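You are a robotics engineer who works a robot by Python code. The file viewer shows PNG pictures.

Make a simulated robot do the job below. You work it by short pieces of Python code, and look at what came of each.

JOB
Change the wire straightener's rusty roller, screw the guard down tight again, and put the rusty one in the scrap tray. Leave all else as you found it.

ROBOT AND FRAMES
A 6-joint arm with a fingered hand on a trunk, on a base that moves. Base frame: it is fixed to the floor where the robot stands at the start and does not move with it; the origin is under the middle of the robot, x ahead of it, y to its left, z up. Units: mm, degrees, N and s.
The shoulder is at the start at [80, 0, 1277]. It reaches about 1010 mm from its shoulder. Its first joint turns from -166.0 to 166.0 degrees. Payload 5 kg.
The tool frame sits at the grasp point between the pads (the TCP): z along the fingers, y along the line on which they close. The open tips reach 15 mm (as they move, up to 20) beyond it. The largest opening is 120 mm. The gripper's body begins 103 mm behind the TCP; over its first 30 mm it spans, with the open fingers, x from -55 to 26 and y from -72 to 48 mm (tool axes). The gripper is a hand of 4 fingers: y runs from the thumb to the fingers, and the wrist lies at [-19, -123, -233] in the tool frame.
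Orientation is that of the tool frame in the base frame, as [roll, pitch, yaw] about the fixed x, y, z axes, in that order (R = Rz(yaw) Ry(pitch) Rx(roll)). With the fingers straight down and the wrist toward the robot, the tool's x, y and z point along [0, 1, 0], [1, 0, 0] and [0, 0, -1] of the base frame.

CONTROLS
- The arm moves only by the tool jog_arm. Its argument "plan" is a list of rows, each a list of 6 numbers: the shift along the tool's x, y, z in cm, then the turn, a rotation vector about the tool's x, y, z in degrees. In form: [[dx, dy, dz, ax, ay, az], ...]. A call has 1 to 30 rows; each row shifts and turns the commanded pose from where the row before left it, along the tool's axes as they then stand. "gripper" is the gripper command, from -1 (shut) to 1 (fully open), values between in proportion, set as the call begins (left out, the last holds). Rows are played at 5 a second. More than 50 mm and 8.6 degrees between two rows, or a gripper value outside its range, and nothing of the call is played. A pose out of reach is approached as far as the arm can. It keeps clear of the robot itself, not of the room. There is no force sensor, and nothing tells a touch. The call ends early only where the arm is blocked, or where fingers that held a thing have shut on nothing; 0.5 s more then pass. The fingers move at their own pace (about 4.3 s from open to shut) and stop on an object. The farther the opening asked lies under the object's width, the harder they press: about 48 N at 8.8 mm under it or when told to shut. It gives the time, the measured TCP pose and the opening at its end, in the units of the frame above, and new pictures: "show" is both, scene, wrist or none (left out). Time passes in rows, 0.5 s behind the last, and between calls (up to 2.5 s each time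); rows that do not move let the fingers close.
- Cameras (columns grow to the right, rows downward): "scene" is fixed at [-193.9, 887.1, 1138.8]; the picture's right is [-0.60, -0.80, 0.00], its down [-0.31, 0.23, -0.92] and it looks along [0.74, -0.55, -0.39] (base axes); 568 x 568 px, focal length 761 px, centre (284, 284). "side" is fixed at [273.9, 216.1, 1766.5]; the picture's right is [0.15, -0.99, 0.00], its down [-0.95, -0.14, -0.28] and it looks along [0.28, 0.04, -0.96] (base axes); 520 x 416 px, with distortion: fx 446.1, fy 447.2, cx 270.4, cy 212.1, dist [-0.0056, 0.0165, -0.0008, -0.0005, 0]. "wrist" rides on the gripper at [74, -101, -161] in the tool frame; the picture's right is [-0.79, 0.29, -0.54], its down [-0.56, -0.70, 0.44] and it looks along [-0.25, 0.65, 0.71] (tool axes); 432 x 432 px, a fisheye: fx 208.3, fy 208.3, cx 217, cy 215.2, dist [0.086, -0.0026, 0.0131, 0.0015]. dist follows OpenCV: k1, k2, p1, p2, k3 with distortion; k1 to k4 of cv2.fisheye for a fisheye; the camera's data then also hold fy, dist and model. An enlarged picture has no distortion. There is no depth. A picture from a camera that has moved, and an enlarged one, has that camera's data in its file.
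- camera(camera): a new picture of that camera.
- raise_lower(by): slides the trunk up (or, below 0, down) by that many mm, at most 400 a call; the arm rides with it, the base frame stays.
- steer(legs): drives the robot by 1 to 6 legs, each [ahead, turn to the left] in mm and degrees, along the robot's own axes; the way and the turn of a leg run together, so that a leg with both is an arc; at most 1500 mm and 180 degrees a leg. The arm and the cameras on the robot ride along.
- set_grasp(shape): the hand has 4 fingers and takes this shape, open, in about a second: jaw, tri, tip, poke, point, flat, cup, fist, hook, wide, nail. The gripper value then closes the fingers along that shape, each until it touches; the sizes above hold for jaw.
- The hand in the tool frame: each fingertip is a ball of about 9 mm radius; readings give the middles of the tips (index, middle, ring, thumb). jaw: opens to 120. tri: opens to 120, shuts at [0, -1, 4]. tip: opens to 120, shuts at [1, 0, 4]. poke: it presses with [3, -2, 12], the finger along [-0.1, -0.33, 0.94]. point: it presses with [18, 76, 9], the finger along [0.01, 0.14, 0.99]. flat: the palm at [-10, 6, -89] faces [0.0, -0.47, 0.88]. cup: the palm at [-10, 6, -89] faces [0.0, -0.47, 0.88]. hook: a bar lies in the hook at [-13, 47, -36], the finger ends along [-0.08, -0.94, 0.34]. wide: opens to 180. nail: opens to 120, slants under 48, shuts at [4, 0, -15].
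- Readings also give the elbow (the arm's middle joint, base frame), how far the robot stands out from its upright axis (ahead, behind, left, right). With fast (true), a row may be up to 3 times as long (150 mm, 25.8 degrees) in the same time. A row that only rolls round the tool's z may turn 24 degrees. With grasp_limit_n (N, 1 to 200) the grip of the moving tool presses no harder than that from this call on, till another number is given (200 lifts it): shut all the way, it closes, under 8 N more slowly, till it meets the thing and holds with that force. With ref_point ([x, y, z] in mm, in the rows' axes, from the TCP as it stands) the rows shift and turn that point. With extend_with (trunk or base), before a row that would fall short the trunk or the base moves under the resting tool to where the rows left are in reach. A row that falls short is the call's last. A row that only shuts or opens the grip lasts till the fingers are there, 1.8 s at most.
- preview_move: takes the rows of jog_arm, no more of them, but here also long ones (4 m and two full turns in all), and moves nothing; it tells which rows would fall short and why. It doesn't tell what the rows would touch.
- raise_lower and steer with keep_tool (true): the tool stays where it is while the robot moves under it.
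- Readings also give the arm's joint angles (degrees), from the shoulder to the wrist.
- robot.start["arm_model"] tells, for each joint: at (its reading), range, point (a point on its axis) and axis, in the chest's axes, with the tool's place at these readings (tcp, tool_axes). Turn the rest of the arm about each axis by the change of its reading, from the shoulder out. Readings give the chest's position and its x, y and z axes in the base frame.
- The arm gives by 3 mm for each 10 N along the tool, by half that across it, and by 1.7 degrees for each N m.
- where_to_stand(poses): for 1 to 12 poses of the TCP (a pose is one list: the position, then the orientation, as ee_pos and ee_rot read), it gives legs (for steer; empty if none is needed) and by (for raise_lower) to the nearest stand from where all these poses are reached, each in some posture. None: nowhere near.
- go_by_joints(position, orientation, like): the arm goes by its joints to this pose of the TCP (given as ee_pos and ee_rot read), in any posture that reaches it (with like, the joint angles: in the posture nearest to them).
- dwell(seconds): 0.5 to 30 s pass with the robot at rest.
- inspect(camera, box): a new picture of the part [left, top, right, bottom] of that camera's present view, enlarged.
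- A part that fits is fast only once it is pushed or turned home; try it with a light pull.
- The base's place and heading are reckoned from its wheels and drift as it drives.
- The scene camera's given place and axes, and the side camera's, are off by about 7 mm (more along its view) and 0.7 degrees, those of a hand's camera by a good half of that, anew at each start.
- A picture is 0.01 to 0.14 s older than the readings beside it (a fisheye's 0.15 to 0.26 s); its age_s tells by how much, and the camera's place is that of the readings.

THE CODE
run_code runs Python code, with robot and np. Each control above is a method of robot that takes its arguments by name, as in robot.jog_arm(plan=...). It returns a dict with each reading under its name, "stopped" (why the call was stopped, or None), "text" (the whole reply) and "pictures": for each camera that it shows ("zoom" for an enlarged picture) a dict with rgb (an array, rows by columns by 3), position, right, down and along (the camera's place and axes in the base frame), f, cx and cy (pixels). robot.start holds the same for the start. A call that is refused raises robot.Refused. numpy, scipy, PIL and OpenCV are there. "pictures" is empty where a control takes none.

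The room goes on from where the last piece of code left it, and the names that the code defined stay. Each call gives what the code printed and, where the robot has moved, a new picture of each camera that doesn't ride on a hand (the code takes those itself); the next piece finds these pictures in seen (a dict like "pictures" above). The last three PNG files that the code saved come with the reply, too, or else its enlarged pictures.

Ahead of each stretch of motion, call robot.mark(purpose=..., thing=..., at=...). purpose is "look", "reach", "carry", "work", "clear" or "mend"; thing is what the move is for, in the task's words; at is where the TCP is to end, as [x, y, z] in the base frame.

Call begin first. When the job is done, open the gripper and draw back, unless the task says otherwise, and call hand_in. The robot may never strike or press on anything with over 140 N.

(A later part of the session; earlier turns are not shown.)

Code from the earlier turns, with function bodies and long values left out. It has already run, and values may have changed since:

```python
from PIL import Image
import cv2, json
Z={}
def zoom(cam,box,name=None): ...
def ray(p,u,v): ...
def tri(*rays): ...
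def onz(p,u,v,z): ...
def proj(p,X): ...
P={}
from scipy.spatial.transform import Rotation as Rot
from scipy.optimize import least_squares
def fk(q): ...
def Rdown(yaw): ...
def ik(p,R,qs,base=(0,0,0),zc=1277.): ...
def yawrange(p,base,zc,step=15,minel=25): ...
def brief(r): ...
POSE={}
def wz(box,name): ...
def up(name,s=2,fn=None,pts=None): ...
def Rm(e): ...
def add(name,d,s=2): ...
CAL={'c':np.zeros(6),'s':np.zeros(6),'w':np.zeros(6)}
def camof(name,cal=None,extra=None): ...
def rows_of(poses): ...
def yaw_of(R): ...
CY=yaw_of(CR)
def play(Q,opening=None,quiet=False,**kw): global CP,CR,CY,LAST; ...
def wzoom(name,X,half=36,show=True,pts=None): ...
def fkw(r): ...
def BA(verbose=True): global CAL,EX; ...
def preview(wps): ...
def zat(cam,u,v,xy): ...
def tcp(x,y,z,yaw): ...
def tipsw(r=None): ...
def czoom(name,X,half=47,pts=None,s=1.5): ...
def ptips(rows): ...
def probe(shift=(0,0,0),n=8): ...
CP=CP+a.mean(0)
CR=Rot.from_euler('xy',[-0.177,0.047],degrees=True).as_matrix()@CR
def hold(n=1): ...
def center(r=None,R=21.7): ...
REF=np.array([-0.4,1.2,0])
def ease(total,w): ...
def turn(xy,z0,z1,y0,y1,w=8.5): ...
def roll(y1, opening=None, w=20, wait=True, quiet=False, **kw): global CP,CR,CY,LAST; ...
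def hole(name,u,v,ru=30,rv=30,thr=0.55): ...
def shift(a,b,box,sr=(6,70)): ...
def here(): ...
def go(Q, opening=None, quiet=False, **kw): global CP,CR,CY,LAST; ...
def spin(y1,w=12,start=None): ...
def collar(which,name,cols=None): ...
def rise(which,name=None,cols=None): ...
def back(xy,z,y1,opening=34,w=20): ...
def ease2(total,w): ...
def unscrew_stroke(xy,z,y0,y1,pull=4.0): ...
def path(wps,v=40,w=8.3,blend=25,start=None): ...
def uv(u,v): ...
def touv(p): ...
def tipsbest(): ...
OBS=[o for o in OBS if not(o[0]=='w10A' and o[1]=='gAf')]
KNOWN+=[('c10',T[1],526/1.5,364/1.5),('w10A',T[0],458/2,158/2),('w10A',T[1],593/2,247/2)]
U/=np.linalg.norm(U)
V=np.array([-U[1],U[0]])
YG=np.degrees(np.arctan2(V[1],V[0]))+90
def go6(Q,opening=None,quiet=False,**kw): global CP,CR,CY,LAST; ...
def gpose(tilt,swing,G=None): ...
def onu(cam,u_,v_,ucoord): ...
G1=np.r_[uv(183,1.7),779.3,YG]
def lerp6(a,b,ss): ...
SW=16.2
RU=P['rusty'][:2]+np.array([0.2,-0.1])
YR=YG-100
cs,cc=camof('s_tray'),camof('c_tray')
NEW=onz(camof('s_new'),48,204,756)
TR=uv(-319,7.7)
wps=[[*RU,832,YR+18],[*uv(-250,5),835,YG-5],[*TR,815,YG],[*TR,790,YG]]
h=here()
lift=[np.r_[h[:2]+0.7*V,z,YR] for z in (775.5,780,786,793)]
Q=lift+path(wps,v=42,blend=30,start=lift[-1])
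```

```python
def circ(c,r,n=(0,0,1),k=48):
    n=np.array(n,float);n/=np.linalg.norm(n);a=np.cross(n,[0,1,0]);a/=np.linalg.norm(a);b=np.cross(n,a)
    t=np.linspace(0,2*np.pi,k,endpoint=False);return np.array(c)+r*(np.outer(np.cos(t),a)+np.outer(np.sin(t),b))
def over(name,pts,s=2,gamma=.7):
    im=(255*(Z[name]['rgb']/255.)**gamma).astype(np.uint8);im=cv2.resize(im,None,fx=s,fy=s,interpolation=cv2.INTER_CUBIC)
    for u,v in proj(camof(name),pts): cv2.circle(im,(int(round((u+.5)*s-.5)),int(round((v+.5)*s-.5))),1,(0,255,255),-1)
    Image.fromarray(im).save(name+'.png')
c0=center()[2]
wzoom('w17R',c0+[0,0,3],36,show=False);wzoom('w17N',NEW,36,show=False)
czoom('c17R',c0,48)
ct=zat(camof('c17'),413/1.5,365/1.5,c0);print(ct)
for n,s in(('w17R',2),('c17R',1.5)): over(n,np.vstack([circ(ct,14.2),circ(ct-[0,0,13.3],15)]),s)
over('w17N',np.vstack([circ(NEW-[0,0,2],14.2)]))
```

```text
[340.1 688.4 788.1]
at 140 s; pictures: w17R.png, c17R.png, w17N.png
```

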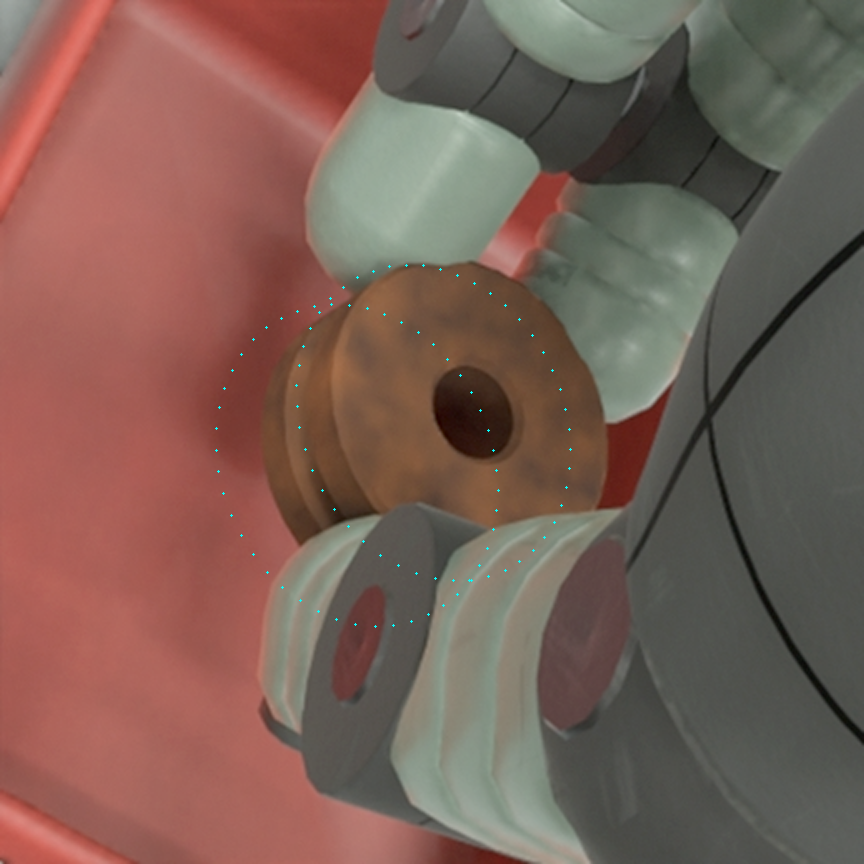

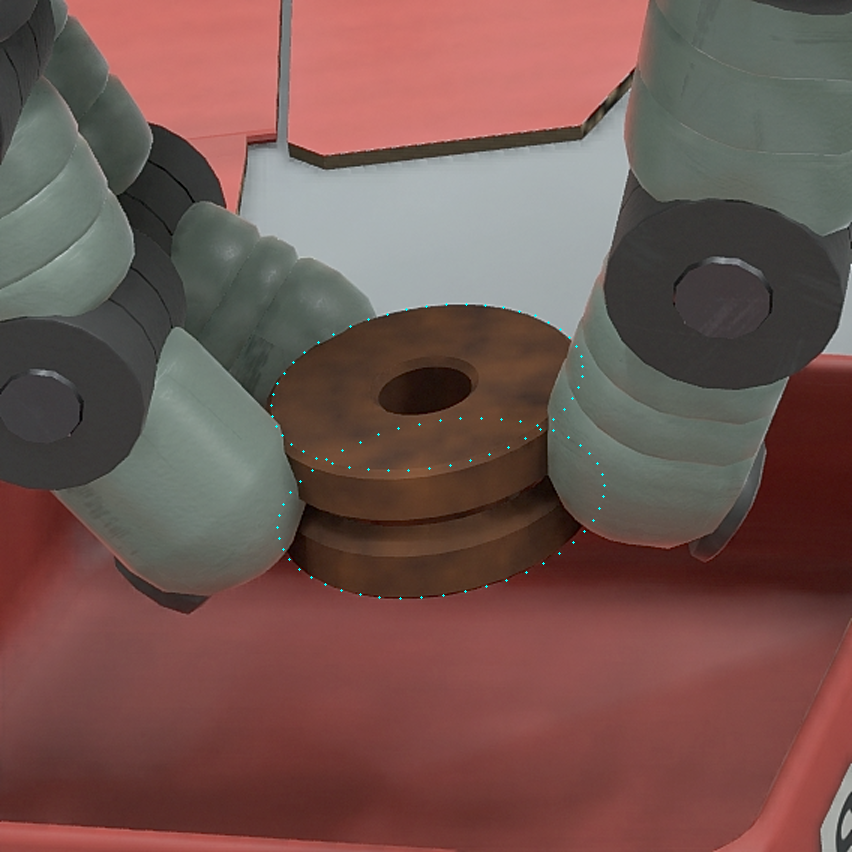

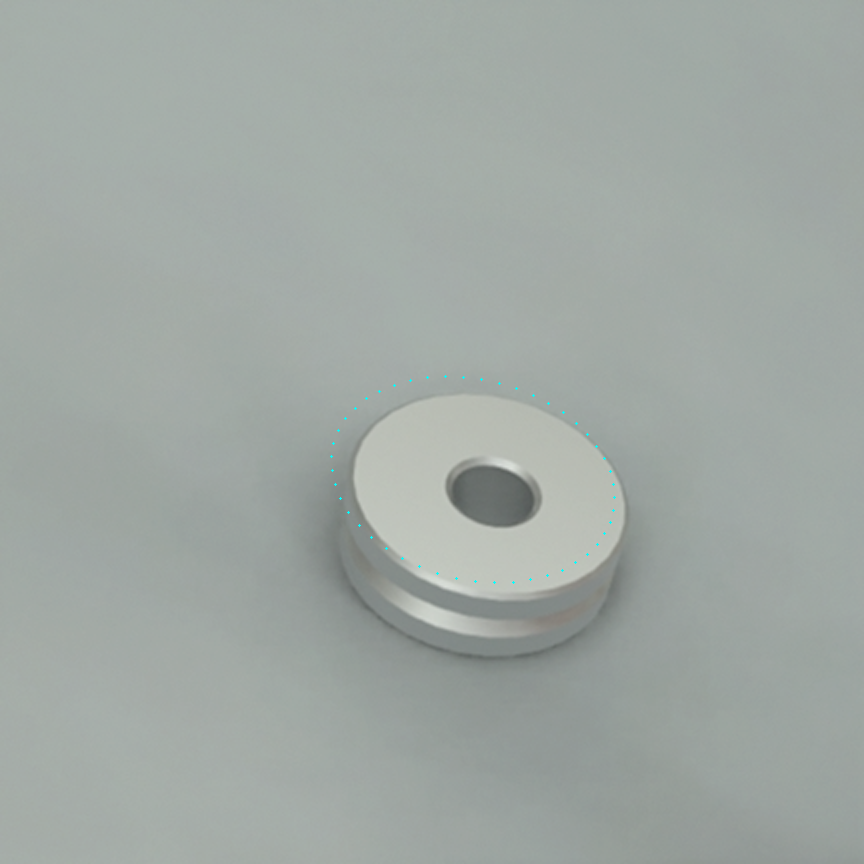

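```python
add('w17R',dict(held17=(477,411)));add('c17R',dict(held17=(426,387)),1.5);P['held17']=ct
add('w17N',dict(new=(494,492)));OBS.append(('s_new','new',48,204));P['new']=NEW.copy()
T=tipsbest()[[0,1,3]]
KNOWN+=[('c17R',T[0],200/1.5,492/1.5),('w17R',T[0],392/2,205/2)]
add('w15R',dict(rusty=(435,397),rollFB=(294,131)));add('w14R',dict(rusty=(432,295),rollFB=(716,294),boltBn=(715,813)))
BA()
cs,cc=camof('s_tray'),camof('c_tray')
for a_,b_ in [((281,43),(152,96)),((157,136),(30,256)),((254,275),(385,283)),((380,181),(462,110))]:
    x,e=tri(ray(cs,*a_),ray(cc,*b_));print(x,touv(x),e)
print(touv(P['held17']),touv(TR))
print('tray foot',zat(cc,215,355,uv(-360,13)))
```

```text
{'c': array([ 3.37, -0.35, 10.46, -0.04, -0.37, -0.11]), 's': array([-4.91,  1.27, -4.56,  0.01,  0.45,  0.31]), 'w': array([  0.78,  -2.01, -11.61,   0.08,  -0.31,  -0.12])} {'w1': array([ 0.24,  0.24, -0.4 , -0.1 ,  0.03,  0.14]), 'w10': array([ 0.19, -0.35,  0.27,  0.04,  0.05,  0.03]), 'w14': array([-0.47,  0.06,  0.14, -0.05, -0.01,  0.15]), 'w15': array([-0.38,  0.03, -0.13, -0.05,  0.01, -0.02]), 'w17': array([-1.06,  0.06, -0.25, -0.01, -0.14,  0.05]), 'w2': array([-0.53, -1.09,  0.22,  0.14,  0.  , -0.36]), 'w3': array([ 0.07, -0.23,  0.62,  0.02,  0.08, -0.03]), 'w4': array([ 0.04,  0.7 , -0.28, -0.06, -0.04,  0.09]), 'w5': array([-0.2 ,  0.46,  0.18,  0.05,  0.03, -0.04]), 'w6': array([ 0.1 , -0.07, -0.09,  0.04, -0.09, -0.15])} rms 0.5564627579847798
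boltAf [585.89 499.47 757.82] [0.46 0.4  0.48]
boltAn [542.78 452.02 757.91] [0.45 0.4  0.47]
boltBf [748.76 350.68 757.95] [0.39 0.39 0.49]
boltBn [705.5  303.39 758.02] [0.37 0.36 0.46]
gAf [568.66 487.85 777.9 ] [0.58 0.44 0.48]
gAn [552.88 470.01 777.93] [0.51 0.43 0.47]
gBf [738.71 332.67 777.91] [0.41 0.45 0.49]
gBn [723.23 314.88 777.89] [0.43 0.4  0.48]
held17 [342.41 688.5  787.51] [1.28 0.55 1.1 ]
new [254.36 812.19 738.66] [1.06 2.73 4.17]
nutA [571.72 469.07 793.34] [0.44 0.38 0.45]
nutB [719.76 333.99 793.25] [0.35 0.36 0.45]
plAf [585.48 512.93 754.91] [0.55 0.48 0.52]
plAn [528.72 450.15 754.94] [0.52 0.5  0.51]
plBf [762.47 351.81 754.89] [0.44 0.42 0.52]
plBn [705.72 289.54 754.91] [0.43 0.44 0.52]
rollFB [700.31 372.12 771.21] [0.35 0.37 0.47]
rollFM [656.01 412.49 771.21] [0.49 0.49 0.48]
rollN [613.42 410.57 771.26] [0.4  0.36 0.45]
rusty [657.78 370.01 771.19] [0.36 0.35 0.45]
big ('s_A', 'plAn', 202, 384) [-1.56 -2.25]
[407.4 702.8 766.5] [-278.8   62.4] [0.41, 0.41]
[349.2 756.4 766.3] [-358.   63.] [0.79, 0.79]
[285.  685.2 765. ] [-357.6  -32.9] [0.42, 0.42]
[342.9 631.9 767.4] [-278.8  -33.4] [1.46, 1.46]
[-317.3    8.1] [-319.5    7.1]
tray foot [314.7 722.8 740.7]
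at 140 s; pictures: none, as the robot has not moved
```

```python
OBS=[o for o in OBS if not(o[1]=='new')]
NEW=onz(camof('w17N',None,EX['w17']),494/2-.25,492/2-.25,754);print(NEW)
TR2=TR+0.8*V-0.5*U
go(path([[*TR2,761,YG]],v=18))
robot.mark(purpose="clear",thing="rusty roller",at=[*map(float,TR2),800.])
go([here()],opening=28,quiet=True)
robot.mark(purpose="reach",thing="new roller",at=[*map(float,NEW[:2]),757.])
YN=YG+10
go(path([[*TR2,808,YG],[*NEW[:2],808,YN],[*NEW[:2],776,YN]],v=32,blend=18))
czoom('c18',[*TR,760],95)
wzoom('w18N',NEW+[0,0,5],48,pts=np.vstack([NEW,tipsbest()[[0,1,3]]]))
```

```text
[251.5 801.6 754. ]
t 141.5 rows 6 cmd [340.3 690.2 761.  137.7] err [ 0.8 -0.4 -2. ] fkerr [ 0.3  0.8 -1.4] rot [179.9, -0.1, 137.5] open 19.4 tips [[12.1, 18.7, 5.4], [-10.6, 18.5, 4.4], [-1.2, -19.5, 3.4]]
t 145.5 rows 11 cmd [251.5 801.6 776.  147.7] err [ 2.1  0.3 -2.6] fkerr [ 0.6  1.1 -1.2] rot [180.0, -0.2, 147.7] open 28.5 tips [[10.5, 23.8, 5.5], [-10.4, 22.9, 4.6], [-0.9, -23.9, 2.9]]
at 145 s; pictures: scene, side, c18.png, w18N.png
```

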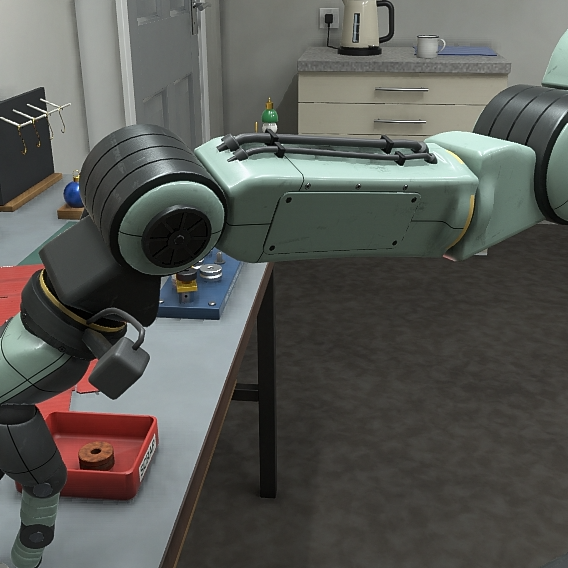

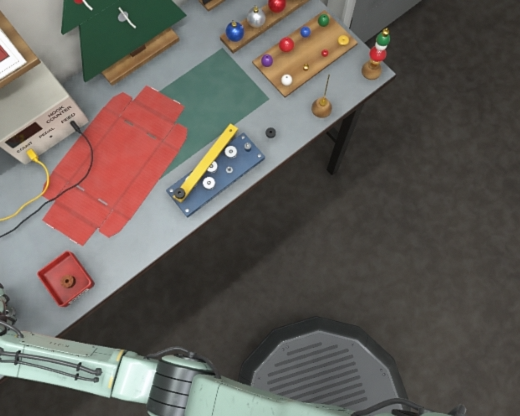

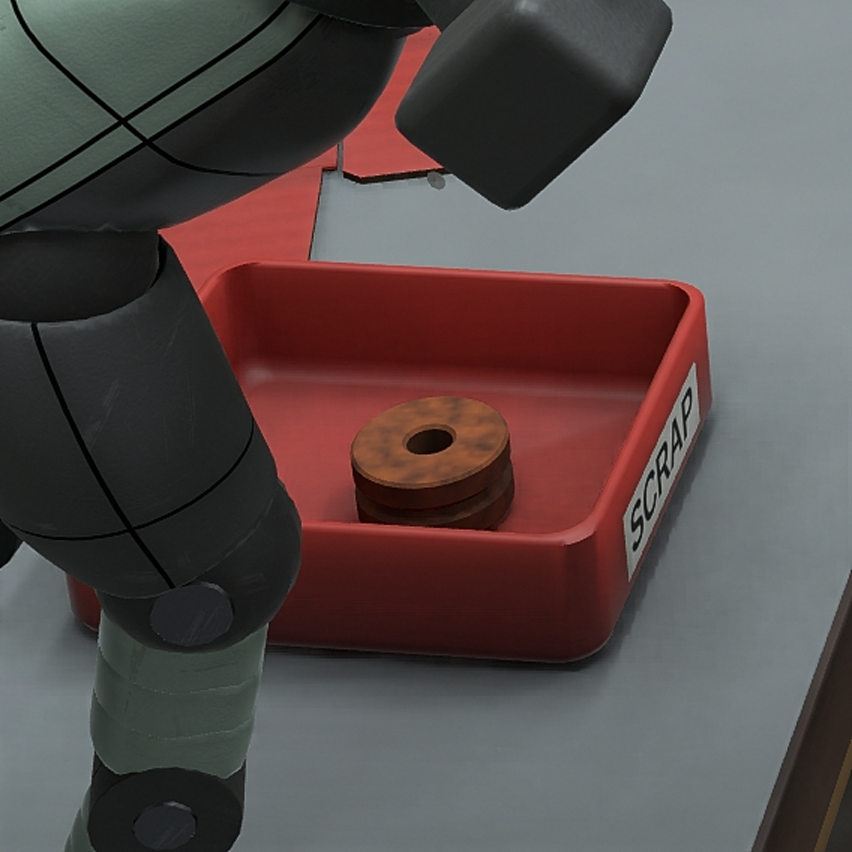

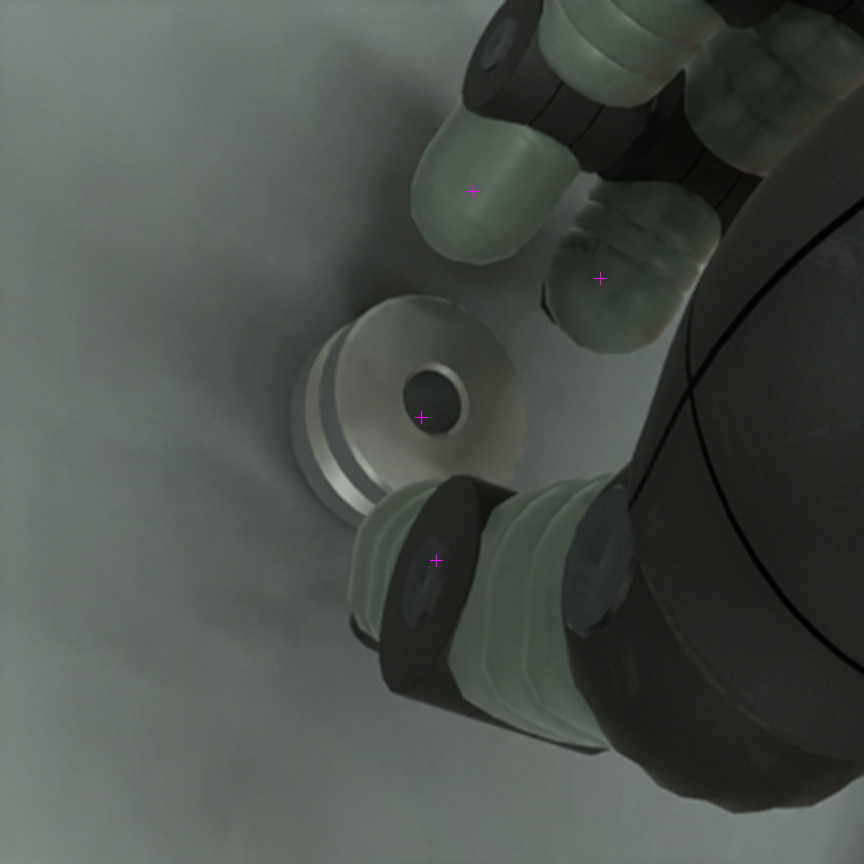

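```python
r1=ray(camof('w17N',None,EX['w17']),494/2-.25,492/2-.25);r2=ray(camof('w18N'),435/2-.25,400/2-.25)
print(tri(r1,r2),onz(camof('w18N'),435/2-.25,400/2-.25,754),onz(camof('s_new'),48,204,754))
# mean wrist mount from all stations, and the camera from the best TCP estimate
M=[]
for n in POSE:
    if n[0]=='w':
        p=Z[n];Rc=np.stack([p['right'],p['down'],p['along']],1);ep,er=POSE[n][:2];R=Rm(er);M.append((R.T@(p['position']-ep),R.T@Rc))
MP=np.mean([m[0] for m in M],0);MR=Rot.from_matrix([m[1] for m in M]).mean().as_matrix();print(MP,np.std([m[0] for m in M],0),M[-1][0])
def toolcam(name):
    p=dict(Z[name]);c=CAL['w'];R=MR@Rot.from_rotvec(np.radians(c[3:])).as_matrix()
    p.update(position=MP+MR@c[:3],right=R[:,0],down=R[:,1],along=R[:,2]);return p
for z in (18,20,22): print(z,onz(toolcam('w18N'),435/2-.25,400/2-.25,z))
print('held rusty in tool',onz(toolcam('w17R'),477/2-.25,411/2-.25,0.6),onz(toolcam('w16R'),425/2-.25,404/2-.25,0.6))
for z in (18,20,22): print(z,[np.linalg.norm(onz(toolcam('w18N'),a/2,b/2,z+.7)[:2]-onz(toolcam('w18N'),435/2,400/2,z)[:2]).round(2) for a,b in[(410,295),(527,420),(335,395)]])
```

```text
(array([252.3, 802.4, 754.8]), [1.4, 1.4]) [254.1 803.7 754. ] [254.6 803.4 754. ]
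[  73.  -100.1 -160.9] [1.1 1.  0.9] [  73.5 -100.9 -162.6]
18 [ 1.   2.3 18. ]
20 [ 0.2  3.4 20. ]
22 [-0.6  4.6 22. ]
held rusty in tool [-1.1  2.2  0.6] [-0.4  2.   0.6]
18 [np.float64(14.33), np.float64(14.56), np.float64(14.1)]
20 [np.float64(14.48), np.float64(14.71), np.float64(14.25)]
22 [np.float64(14.62), np.float64(14.86), np.float64(14.4)]
at 145 s; pictures: none, as the robot has not moved
```

```python
NW=np.array([251.8,803.1])
go(path([[*NW,757.2,YN]],v=14),opening=36)
go([here()],opening=10,grasp_limit_n=15);print(center())
wzoom('w19N',NEW,40)
```

```text
t 146.8 rows 5 cmd [251.8 803.1 757.2 147.7] err [ 0.1  1.3 -1.9] fkerr [ 0.3  0.8 -1.9] rot [180.0, -0.2, 147.7] open 35.3 tips [[11.1, 27.7, 4.6], [-10.5, 26.1, 3.9], [-0.1, -27.7, 3.4]]
t 148.1 rows 1 cmd [251.8 803.1 757.2 147.7] err [-0.   1.5 -2.2] fkerr [ 0.3  1.3 -1.7] rot [180.0, -0.2, 147.7] open 20.1 tips [[12.4, 17.9, 5.4], [-11.6, 18.8, 4.0], [0.0, -20.2, 2.8]]
(array([-0.3,  1. ]), np.float64(21.15), array([251.5, 804.5, 750.9]))
at 148 s; pictures: scene, side, w19N.png
```

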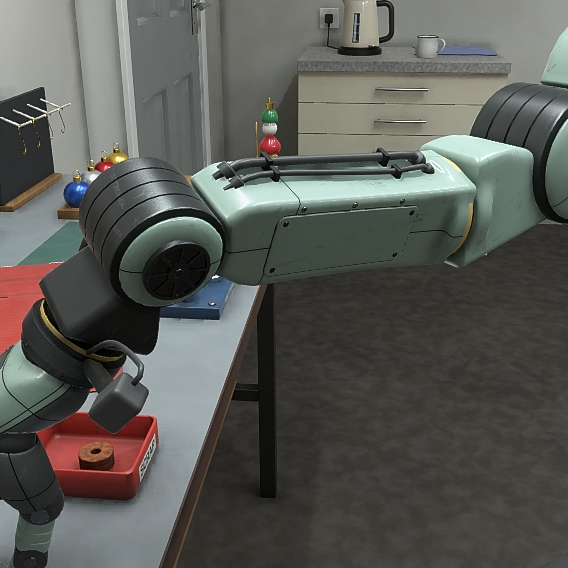

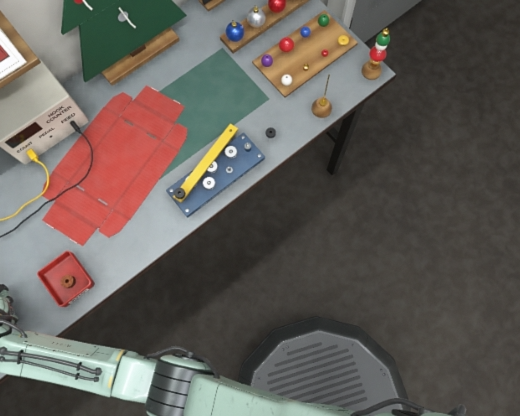

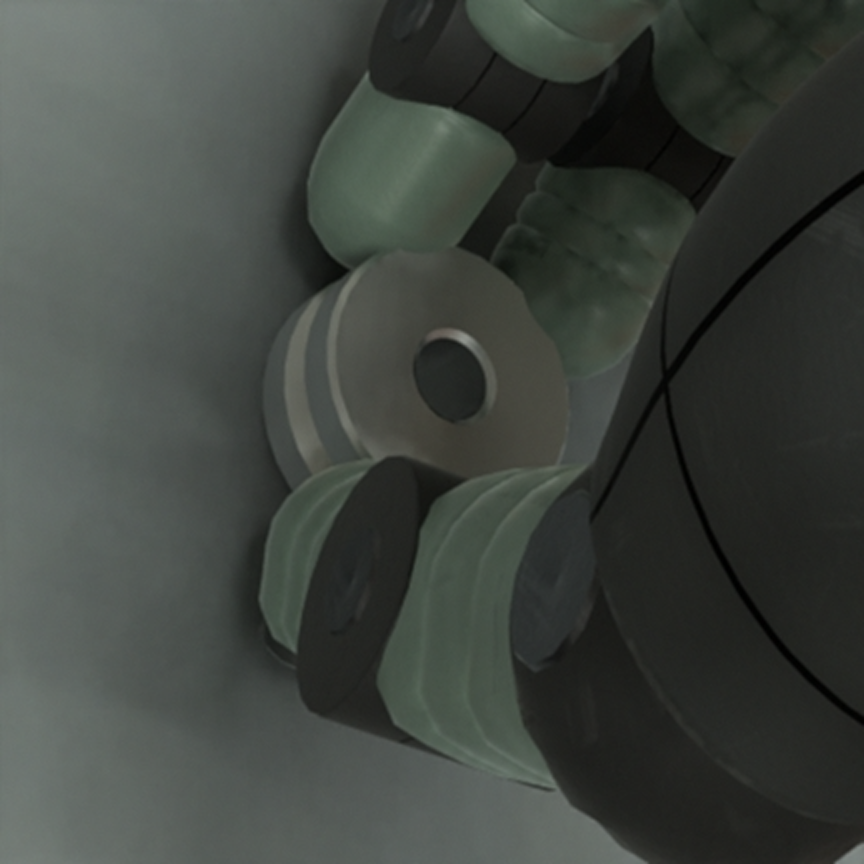

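```python
print('in tool',onz(toolcam('w19N'),455/2-.25,375/2-.25,0.6))
RU=P['rusty'][:2].copy()
robot.mark(purpose="carry",thing="new roller (onto the pin)",at=[*map(float,RU),772.6])
Q=path([[*NW,825,YN-4],[*uv(-10,0),838,YR+35],[*RU,830,YR+6],[*RU,789.5,YR]],v=42,blend=30);print(len(Q))
go(Q);print(center())
zoom("scene",[194,222,249,277],'c20');up('c20',1.5,pts=proj(camof('c20'),[P['rusty'],P['rusty']+[0,0,17]]))
wzoom('w20R',P['rusty']+[0,0,12],55,pts=[P['rusty']+[0,0,17],P['rollFB']])
```

```text
in tool [-0.3  2.1  0.6]
21
t 152.7 rows 21 cmd [657.8 370.  789.5  37.7] err [ 1.  -1.1 -1.5] fkerr [ 1.4 -0.3 -1.3] rot [-179.9, 0.0, 37.7] open 19.4 tips [[12.4, 17.9, 5.4], [-11.6, 18.8, 4.0], [0.0, -20.2, 2.8]]
(array([-0.3,  1. ]), np.float64(21.15), array([658.8, 369.2, 783.9]))
at 153 s; pictures: scene, side, c20.png, w20R.png
```

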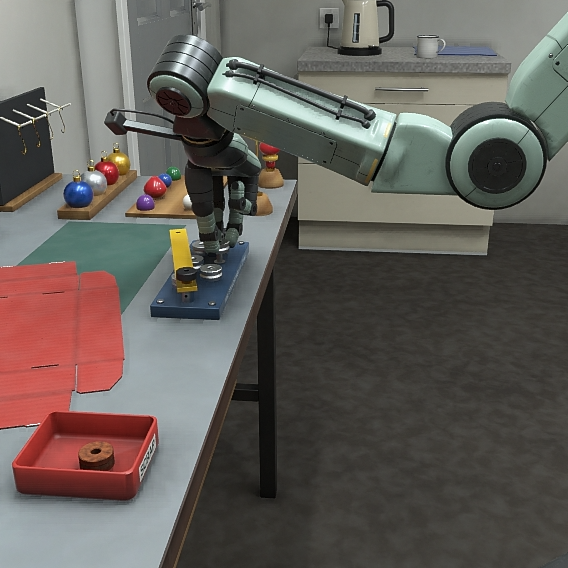

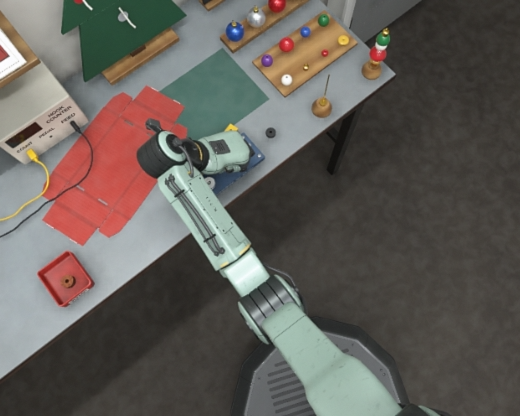

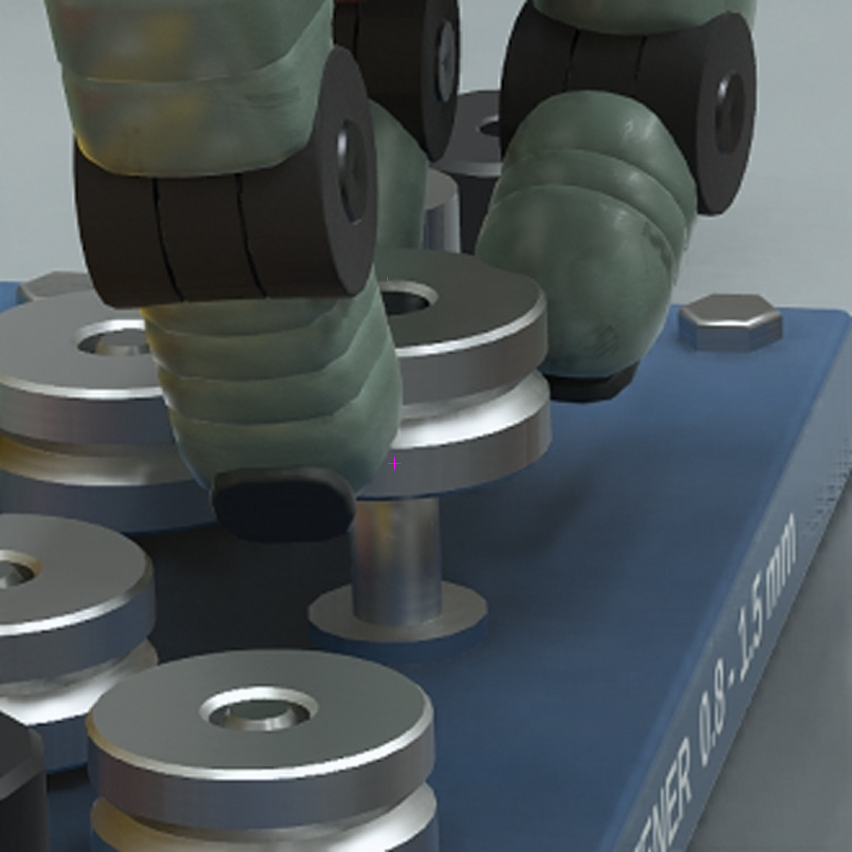

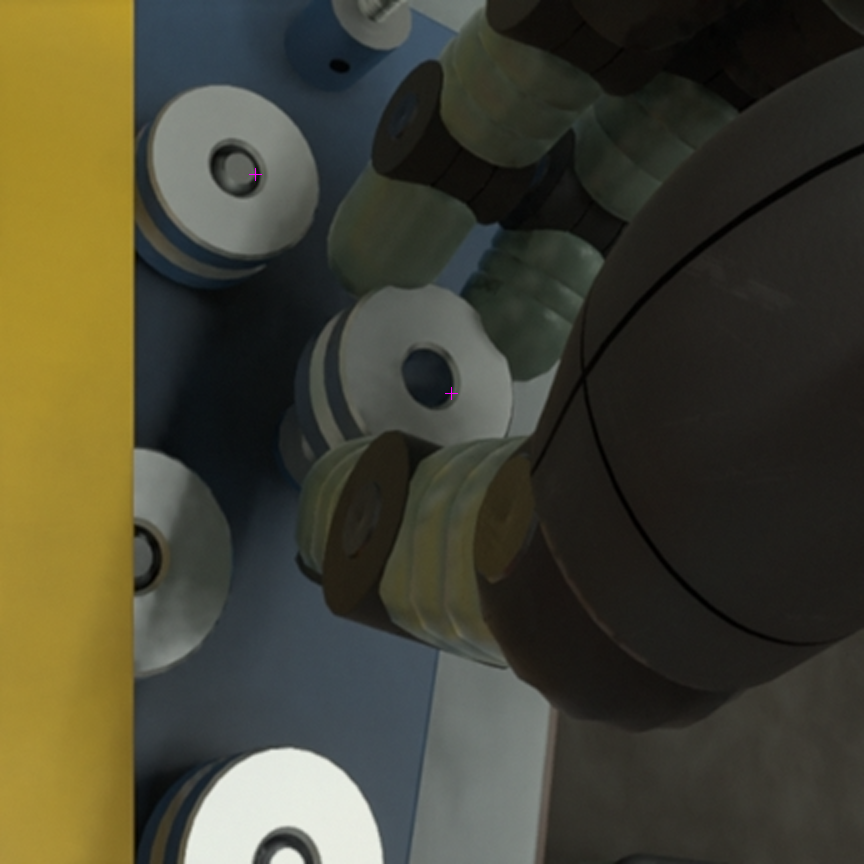

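```python
zoom("scene",[194,222,249,277],'c21');up('c21',1.5)
wzoom('w21R',P['rusty']+np.r_[V*12,5],66,pts=[P['rusty']+[0,0,17],P['rollFB'],P['rollFM'],P['rollN']])
print(Z['w20R']['position'],Z['w21R']['position'])
```

```text
[657.4 495.6 948.5] [657.4 495.6 948.5]
at 153 s; pictures: c21.png, w21R.png
```

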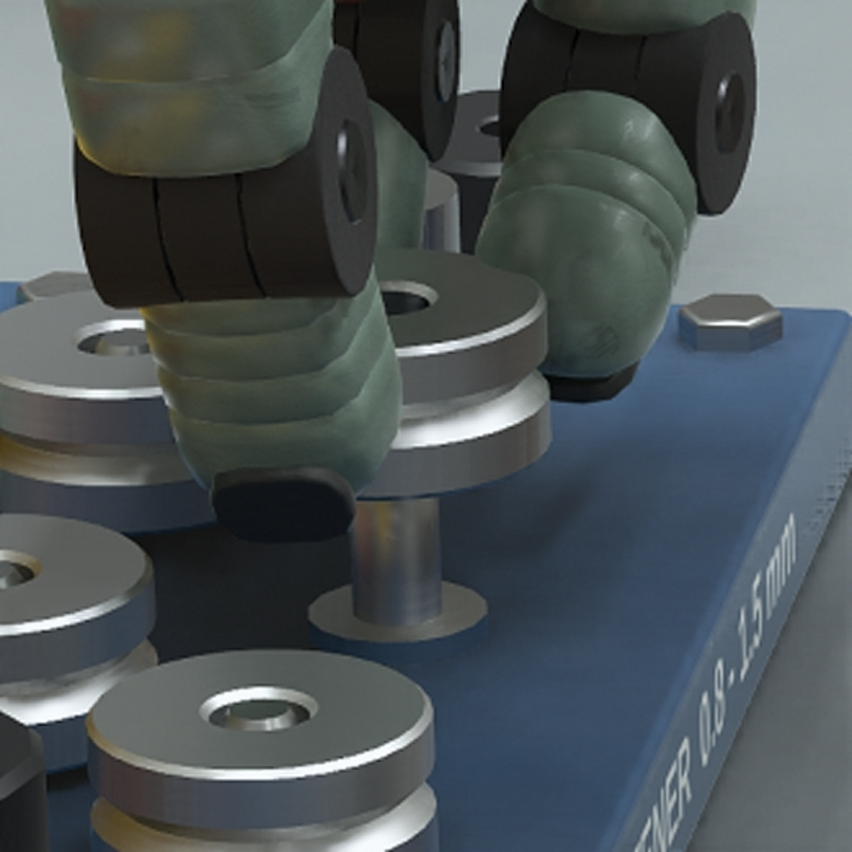

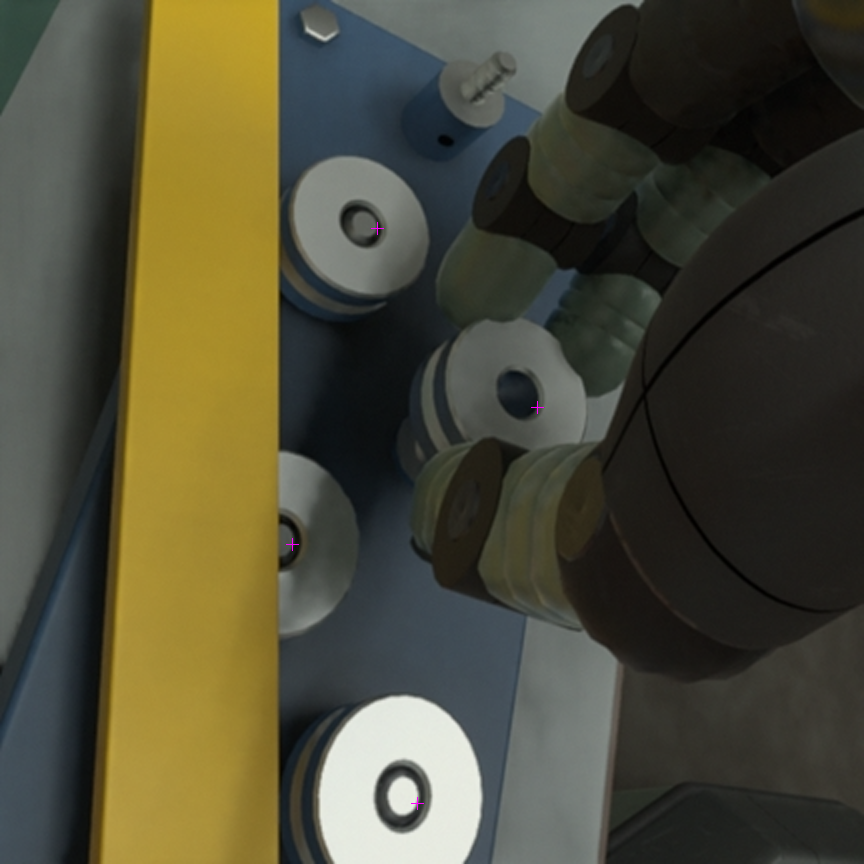

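```python
def fixcam(name,d,s=2):
    def f(x):
        c=camof(name,None,x)
        return np.r_[np.concatenate([(proj(c,P[k])[0]-[(a+.5)/s-.5,(b+.5)/s-.5])/.7 for k,(a,b) in d.items()]),x[:3]/1.0,x[3:]/.2]
    r=least_squares(f,np.zeros(6));print('fix',r.x.round(2),'res',r.fun[:-6].round(1));return camof(name,None,r.x)
cw=fixcam('w21R',dict(rollFB=(363,223),rollN=(403,796),boltBf=(322,22)))
x,e=tri(ray(cw,520/2-.25,394/2-.25),ray(camof('c21'),381/1.5-.17,297/1.5-.17))
with np.printoptions(precision=2): print(x,e,'offset',x-P['rusty'],touv(x)-touv(P['rusty']))
OFF=(x-P['rusty'])[:2]
```

```text
fix [-1.3 -0.8  0.7 -0.1  0.2 -0. ] res [ 1.   0.4 -0.2  0.1 -0.5 -0.4]
[659.34 369.24 786.57] [0.5, 0.5] offset [ 1.56 -0.77 15.38] [1.68 0.48]
at 153 s; pictures: none, as the robot has not moved
```

```python
RP=RU+np.array([-1.0,0.1])
go([np.r_[RP,z,YR] for z in (789,787.5,785.5,783,780,777,774.8,773.4)]);print(center())
zoom("scene",[194,222,249,277],'c22');over('c22',np.vstack([circ(P['rusty'],14.2)]),1.5,1)
wzoom('w22R',P['rusty'],55,pts=[P['rusty'],P['rollFB']])
```

```text
t 154.5 rows 8 cmd [656.8 370.1 773.4  37.7] err [ 0.1 -0.6  0.4] fkerr [0.5 0.4 0.4] rot [-179.9, 0.0, 37.7] open 19.8 tips [[12.4, 17.9, 5.4], [-11.6, 18.8, 4.0], [0.3, -19.5, 3.2]]
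(array([-0.2,  1.3]), np.float64(20.84), array([657.1, 369.5, 769.6]))
at 155 s; pictures: scene, side, c22.png, w22R.png
```

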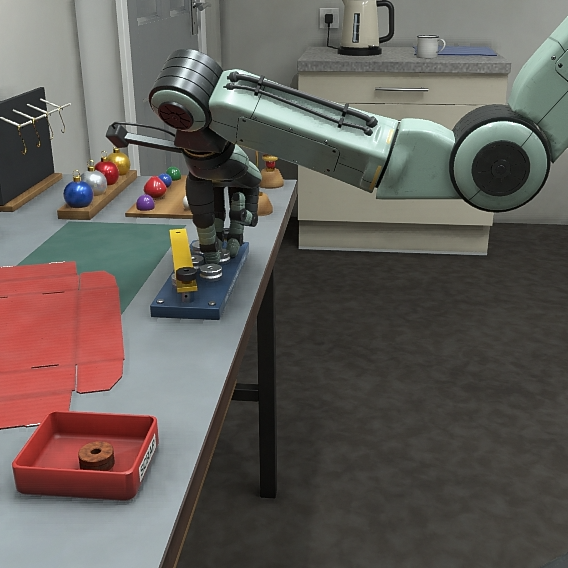

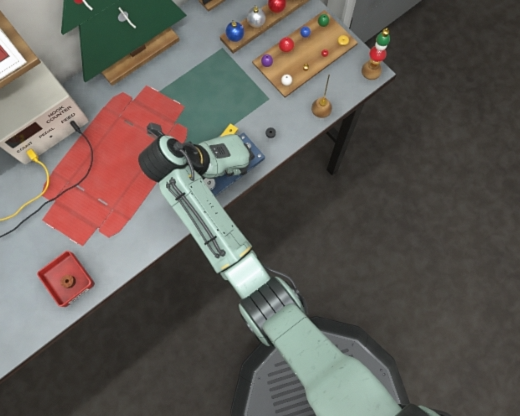

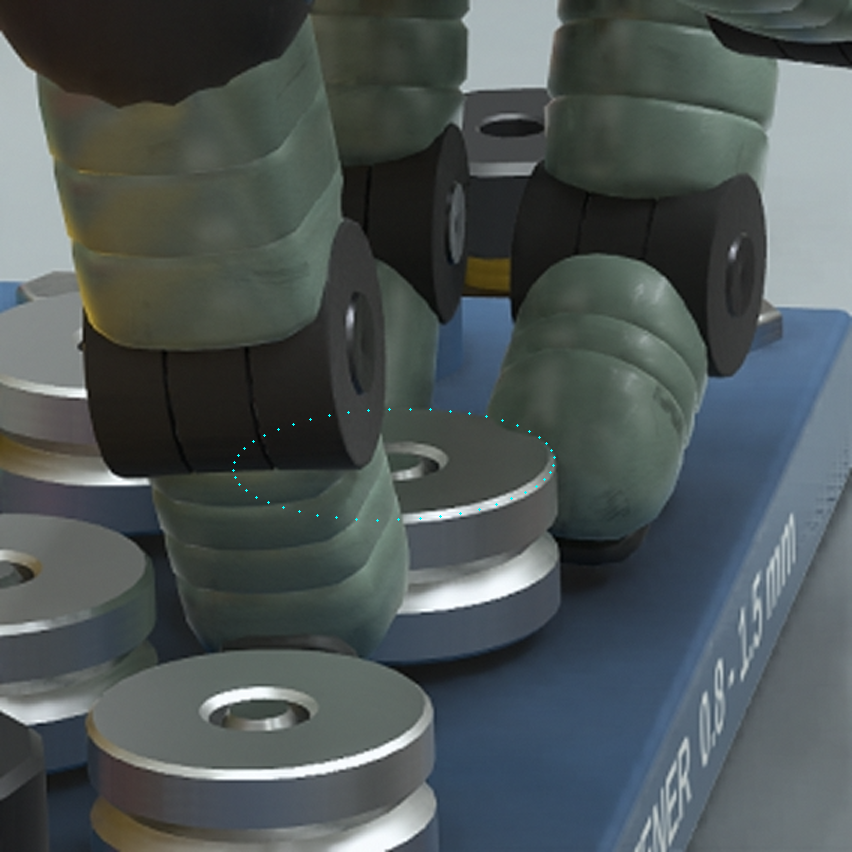

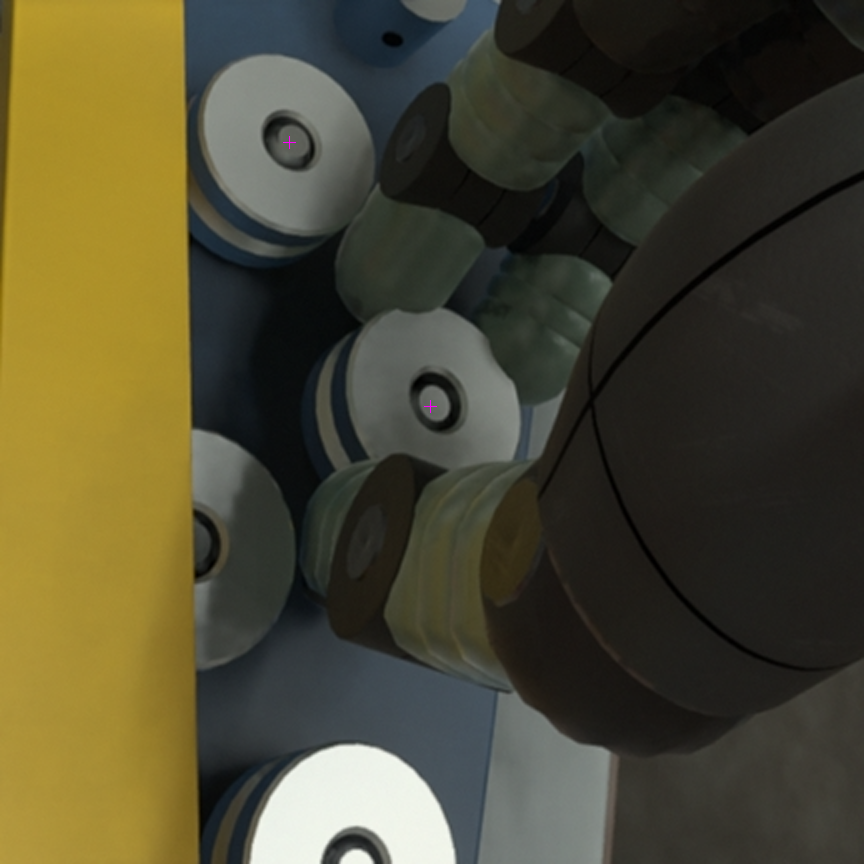

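```python
U=(P['nutB']-P['nutA'])[:2];UB=np.linalg.norm(U);U/=UB;V=np.array([-U[1],U[0]]);YG=np.degrees(np.arctan2(V[1],V[0]))+90
NA=P['nutA'][:2].copy();HA=np.r_[NA,772.]
def onr(cam,u_,v_,rad):
    o,d=ray(cam,u_,v_);a=o[:2]-NA;A=d[:2]@d[:2];B=2*a@d[:2];C=a@a-rad**2;t=(-B+np.sqrt(B*B-4*A*C))/(2*A);x=o+t*d;w=touv(x);return w,x[2],np.degrees(np.arctan2(w[1],w[0]))
print(UB,YG,onr(camof('c15'),143.5/1.5-.17,287.5/1.5-.17,UB))
czoom('c22G',[*uv(192,56),778],30,pts=[[*uv(*onr(camof('c15'),143.5/1.5-.17,287.5/1.5-.17,UB)[0]),onr(camof('c15'),143.5/1.5-.17,287.5/1.5-.17,UB)[1]]])
```

```text
200.40142810519038 137.62231966935343 (array([192.1,  57.2]), np.float64(775.9738923234302), np.float64(16.58720813522944))
at 155 s; pictures: c22G.png
```

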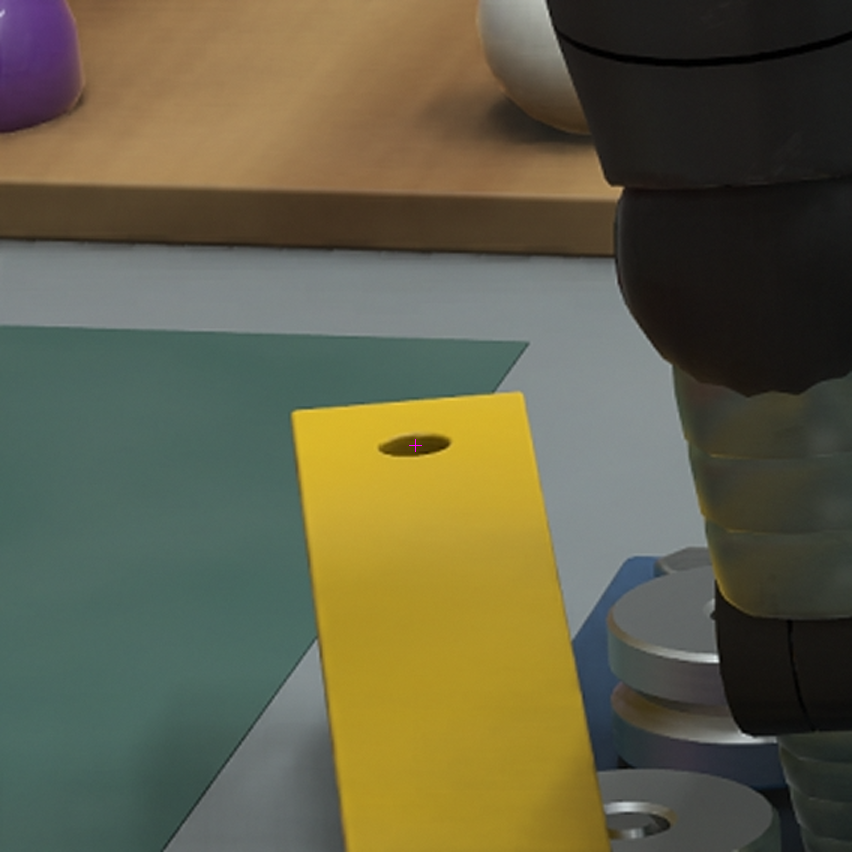

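```python
SW=16.6
G2=np.r_[uv(190.3,1.4),780.2,YG-15]
p2,R2=gpose(-.55,SW+.15,G2);y2=yaw_of(R2)
robot.mark(purpose="clear",thing="new roller",at=[*map(float,RP),810.])
go([here()],opening=30,quiet=True)
robot.mark(purpose="reach",thing="guard",at=[*map(float,p2)])
lift=[np.r_[RP-0.5*V,z,YR] for z in (776.5,782,790)]
go(lift+path([[*RP,816,YR+12],[*p2[:2],814,y2-3],[*p2[:2],797,y2]],v=25,blend=15,start=lift[-1]),quiet=True,opening=36)
czoom('c23',[*uv(150,15),778],50,pts=[P['rusty']])
wzoom('w23R',P['rusty']+np.r_[U*30+V*30,0],75,pts=[P['rusty'],P['rollFB']])
```

```text
at 160 s; pictures: scene, side, c23.png, w23R.png
```

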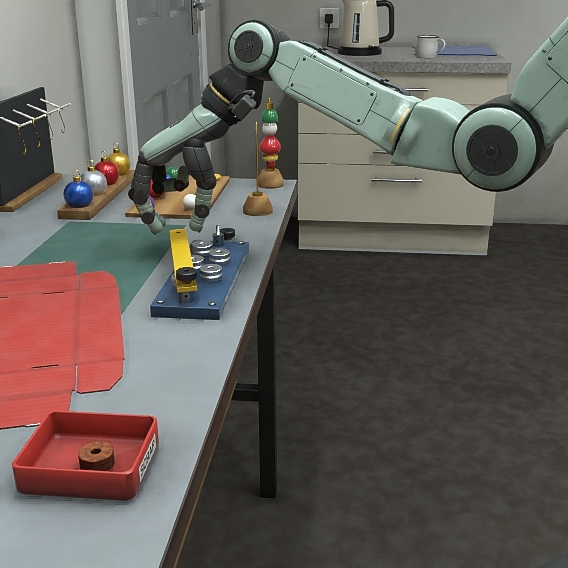

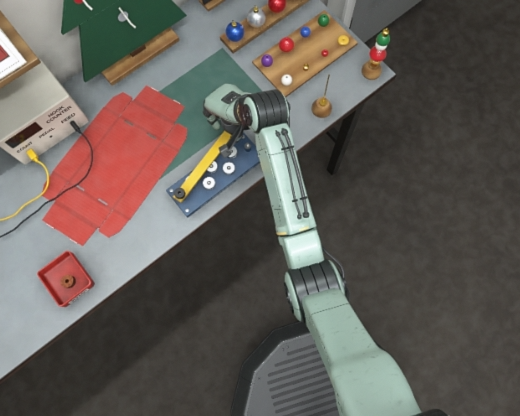

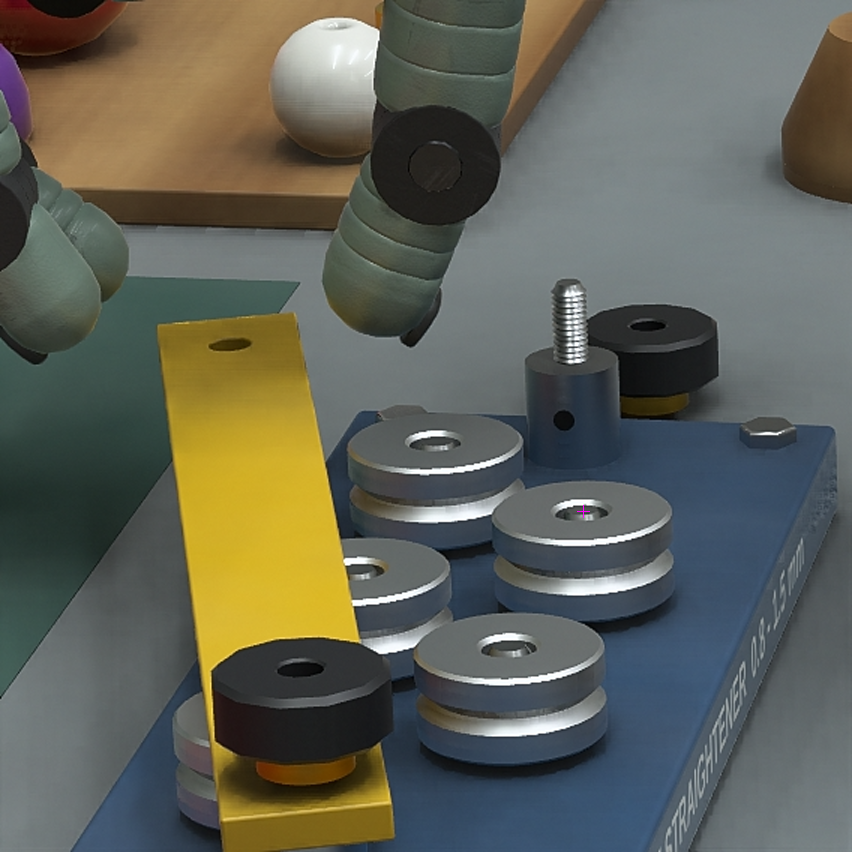

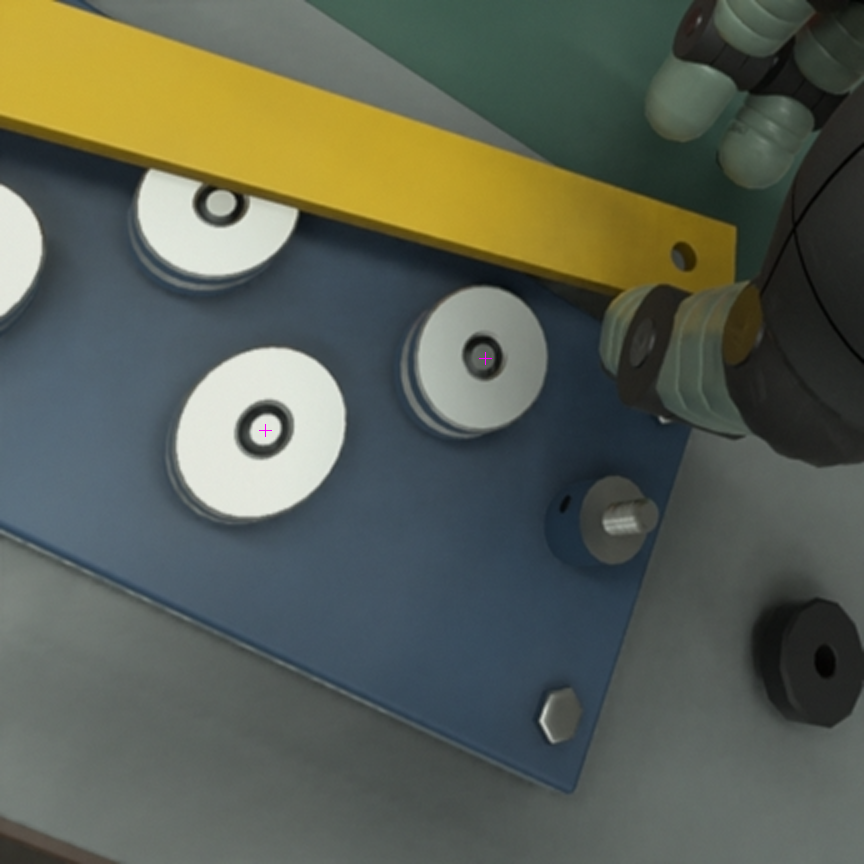

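```python
print('new roller top',zat(camof('c23'),582/1.5-.17,510/1.5-.17,P['rusty']),'N',zat(camof('c23'),509/1.5-.17,645/1.5-.17,P['rollN']))
cur=(CP+CR@REF,CR.copy())
go6(lerp6(cur,(p2,R2),(.2,.55,.85,1)),quiet=True)
go6([(p2,R2)],opening=10,grasp_limit_n=15)
for t in tipsbest()[[0,1,3]]:
    w=touv(t);c_,s_=np.cos(np.radians(SW)),np.sin(np.radians(SW));print('s,v',np.array([w[0]*c_+w[1]*s_,-w[0]*s_+w[1]*c_]),'rad',np.linalg.norm(w).round(1),t[2].round(1))
czoom('c24',[*uv(185,45),785],45,pts=tipsbest()[[0,1,3]])
wzoom('w24G',p2,55,pts=[P['rollFB']])
```

```text
new roller top [657.8 370.1 771.3] N [613.4 410.6 771.4]
t 162.8 rows 1 cmd [744.  388.  778.3 139.4] err [ 2.3  1.2 -3.1] fkerr [ 0.8  0.2 -1.8] rot [180.0, -0.3, 139.4] open 21.8 tips [[10.8, 14.9, 4.1], [-11.2, 20.2, 5.0], [-0.6, -21.6, 3.4]]
s,v [183.8  18.9] rad 184.7 772.6
s,v [206.4  18.4] rad 207.2 771.5
s,v [185.4 -19.3] rad 186.4 773.3
at 163 s; pictures: scene, side, c24.png, w24G.png
```

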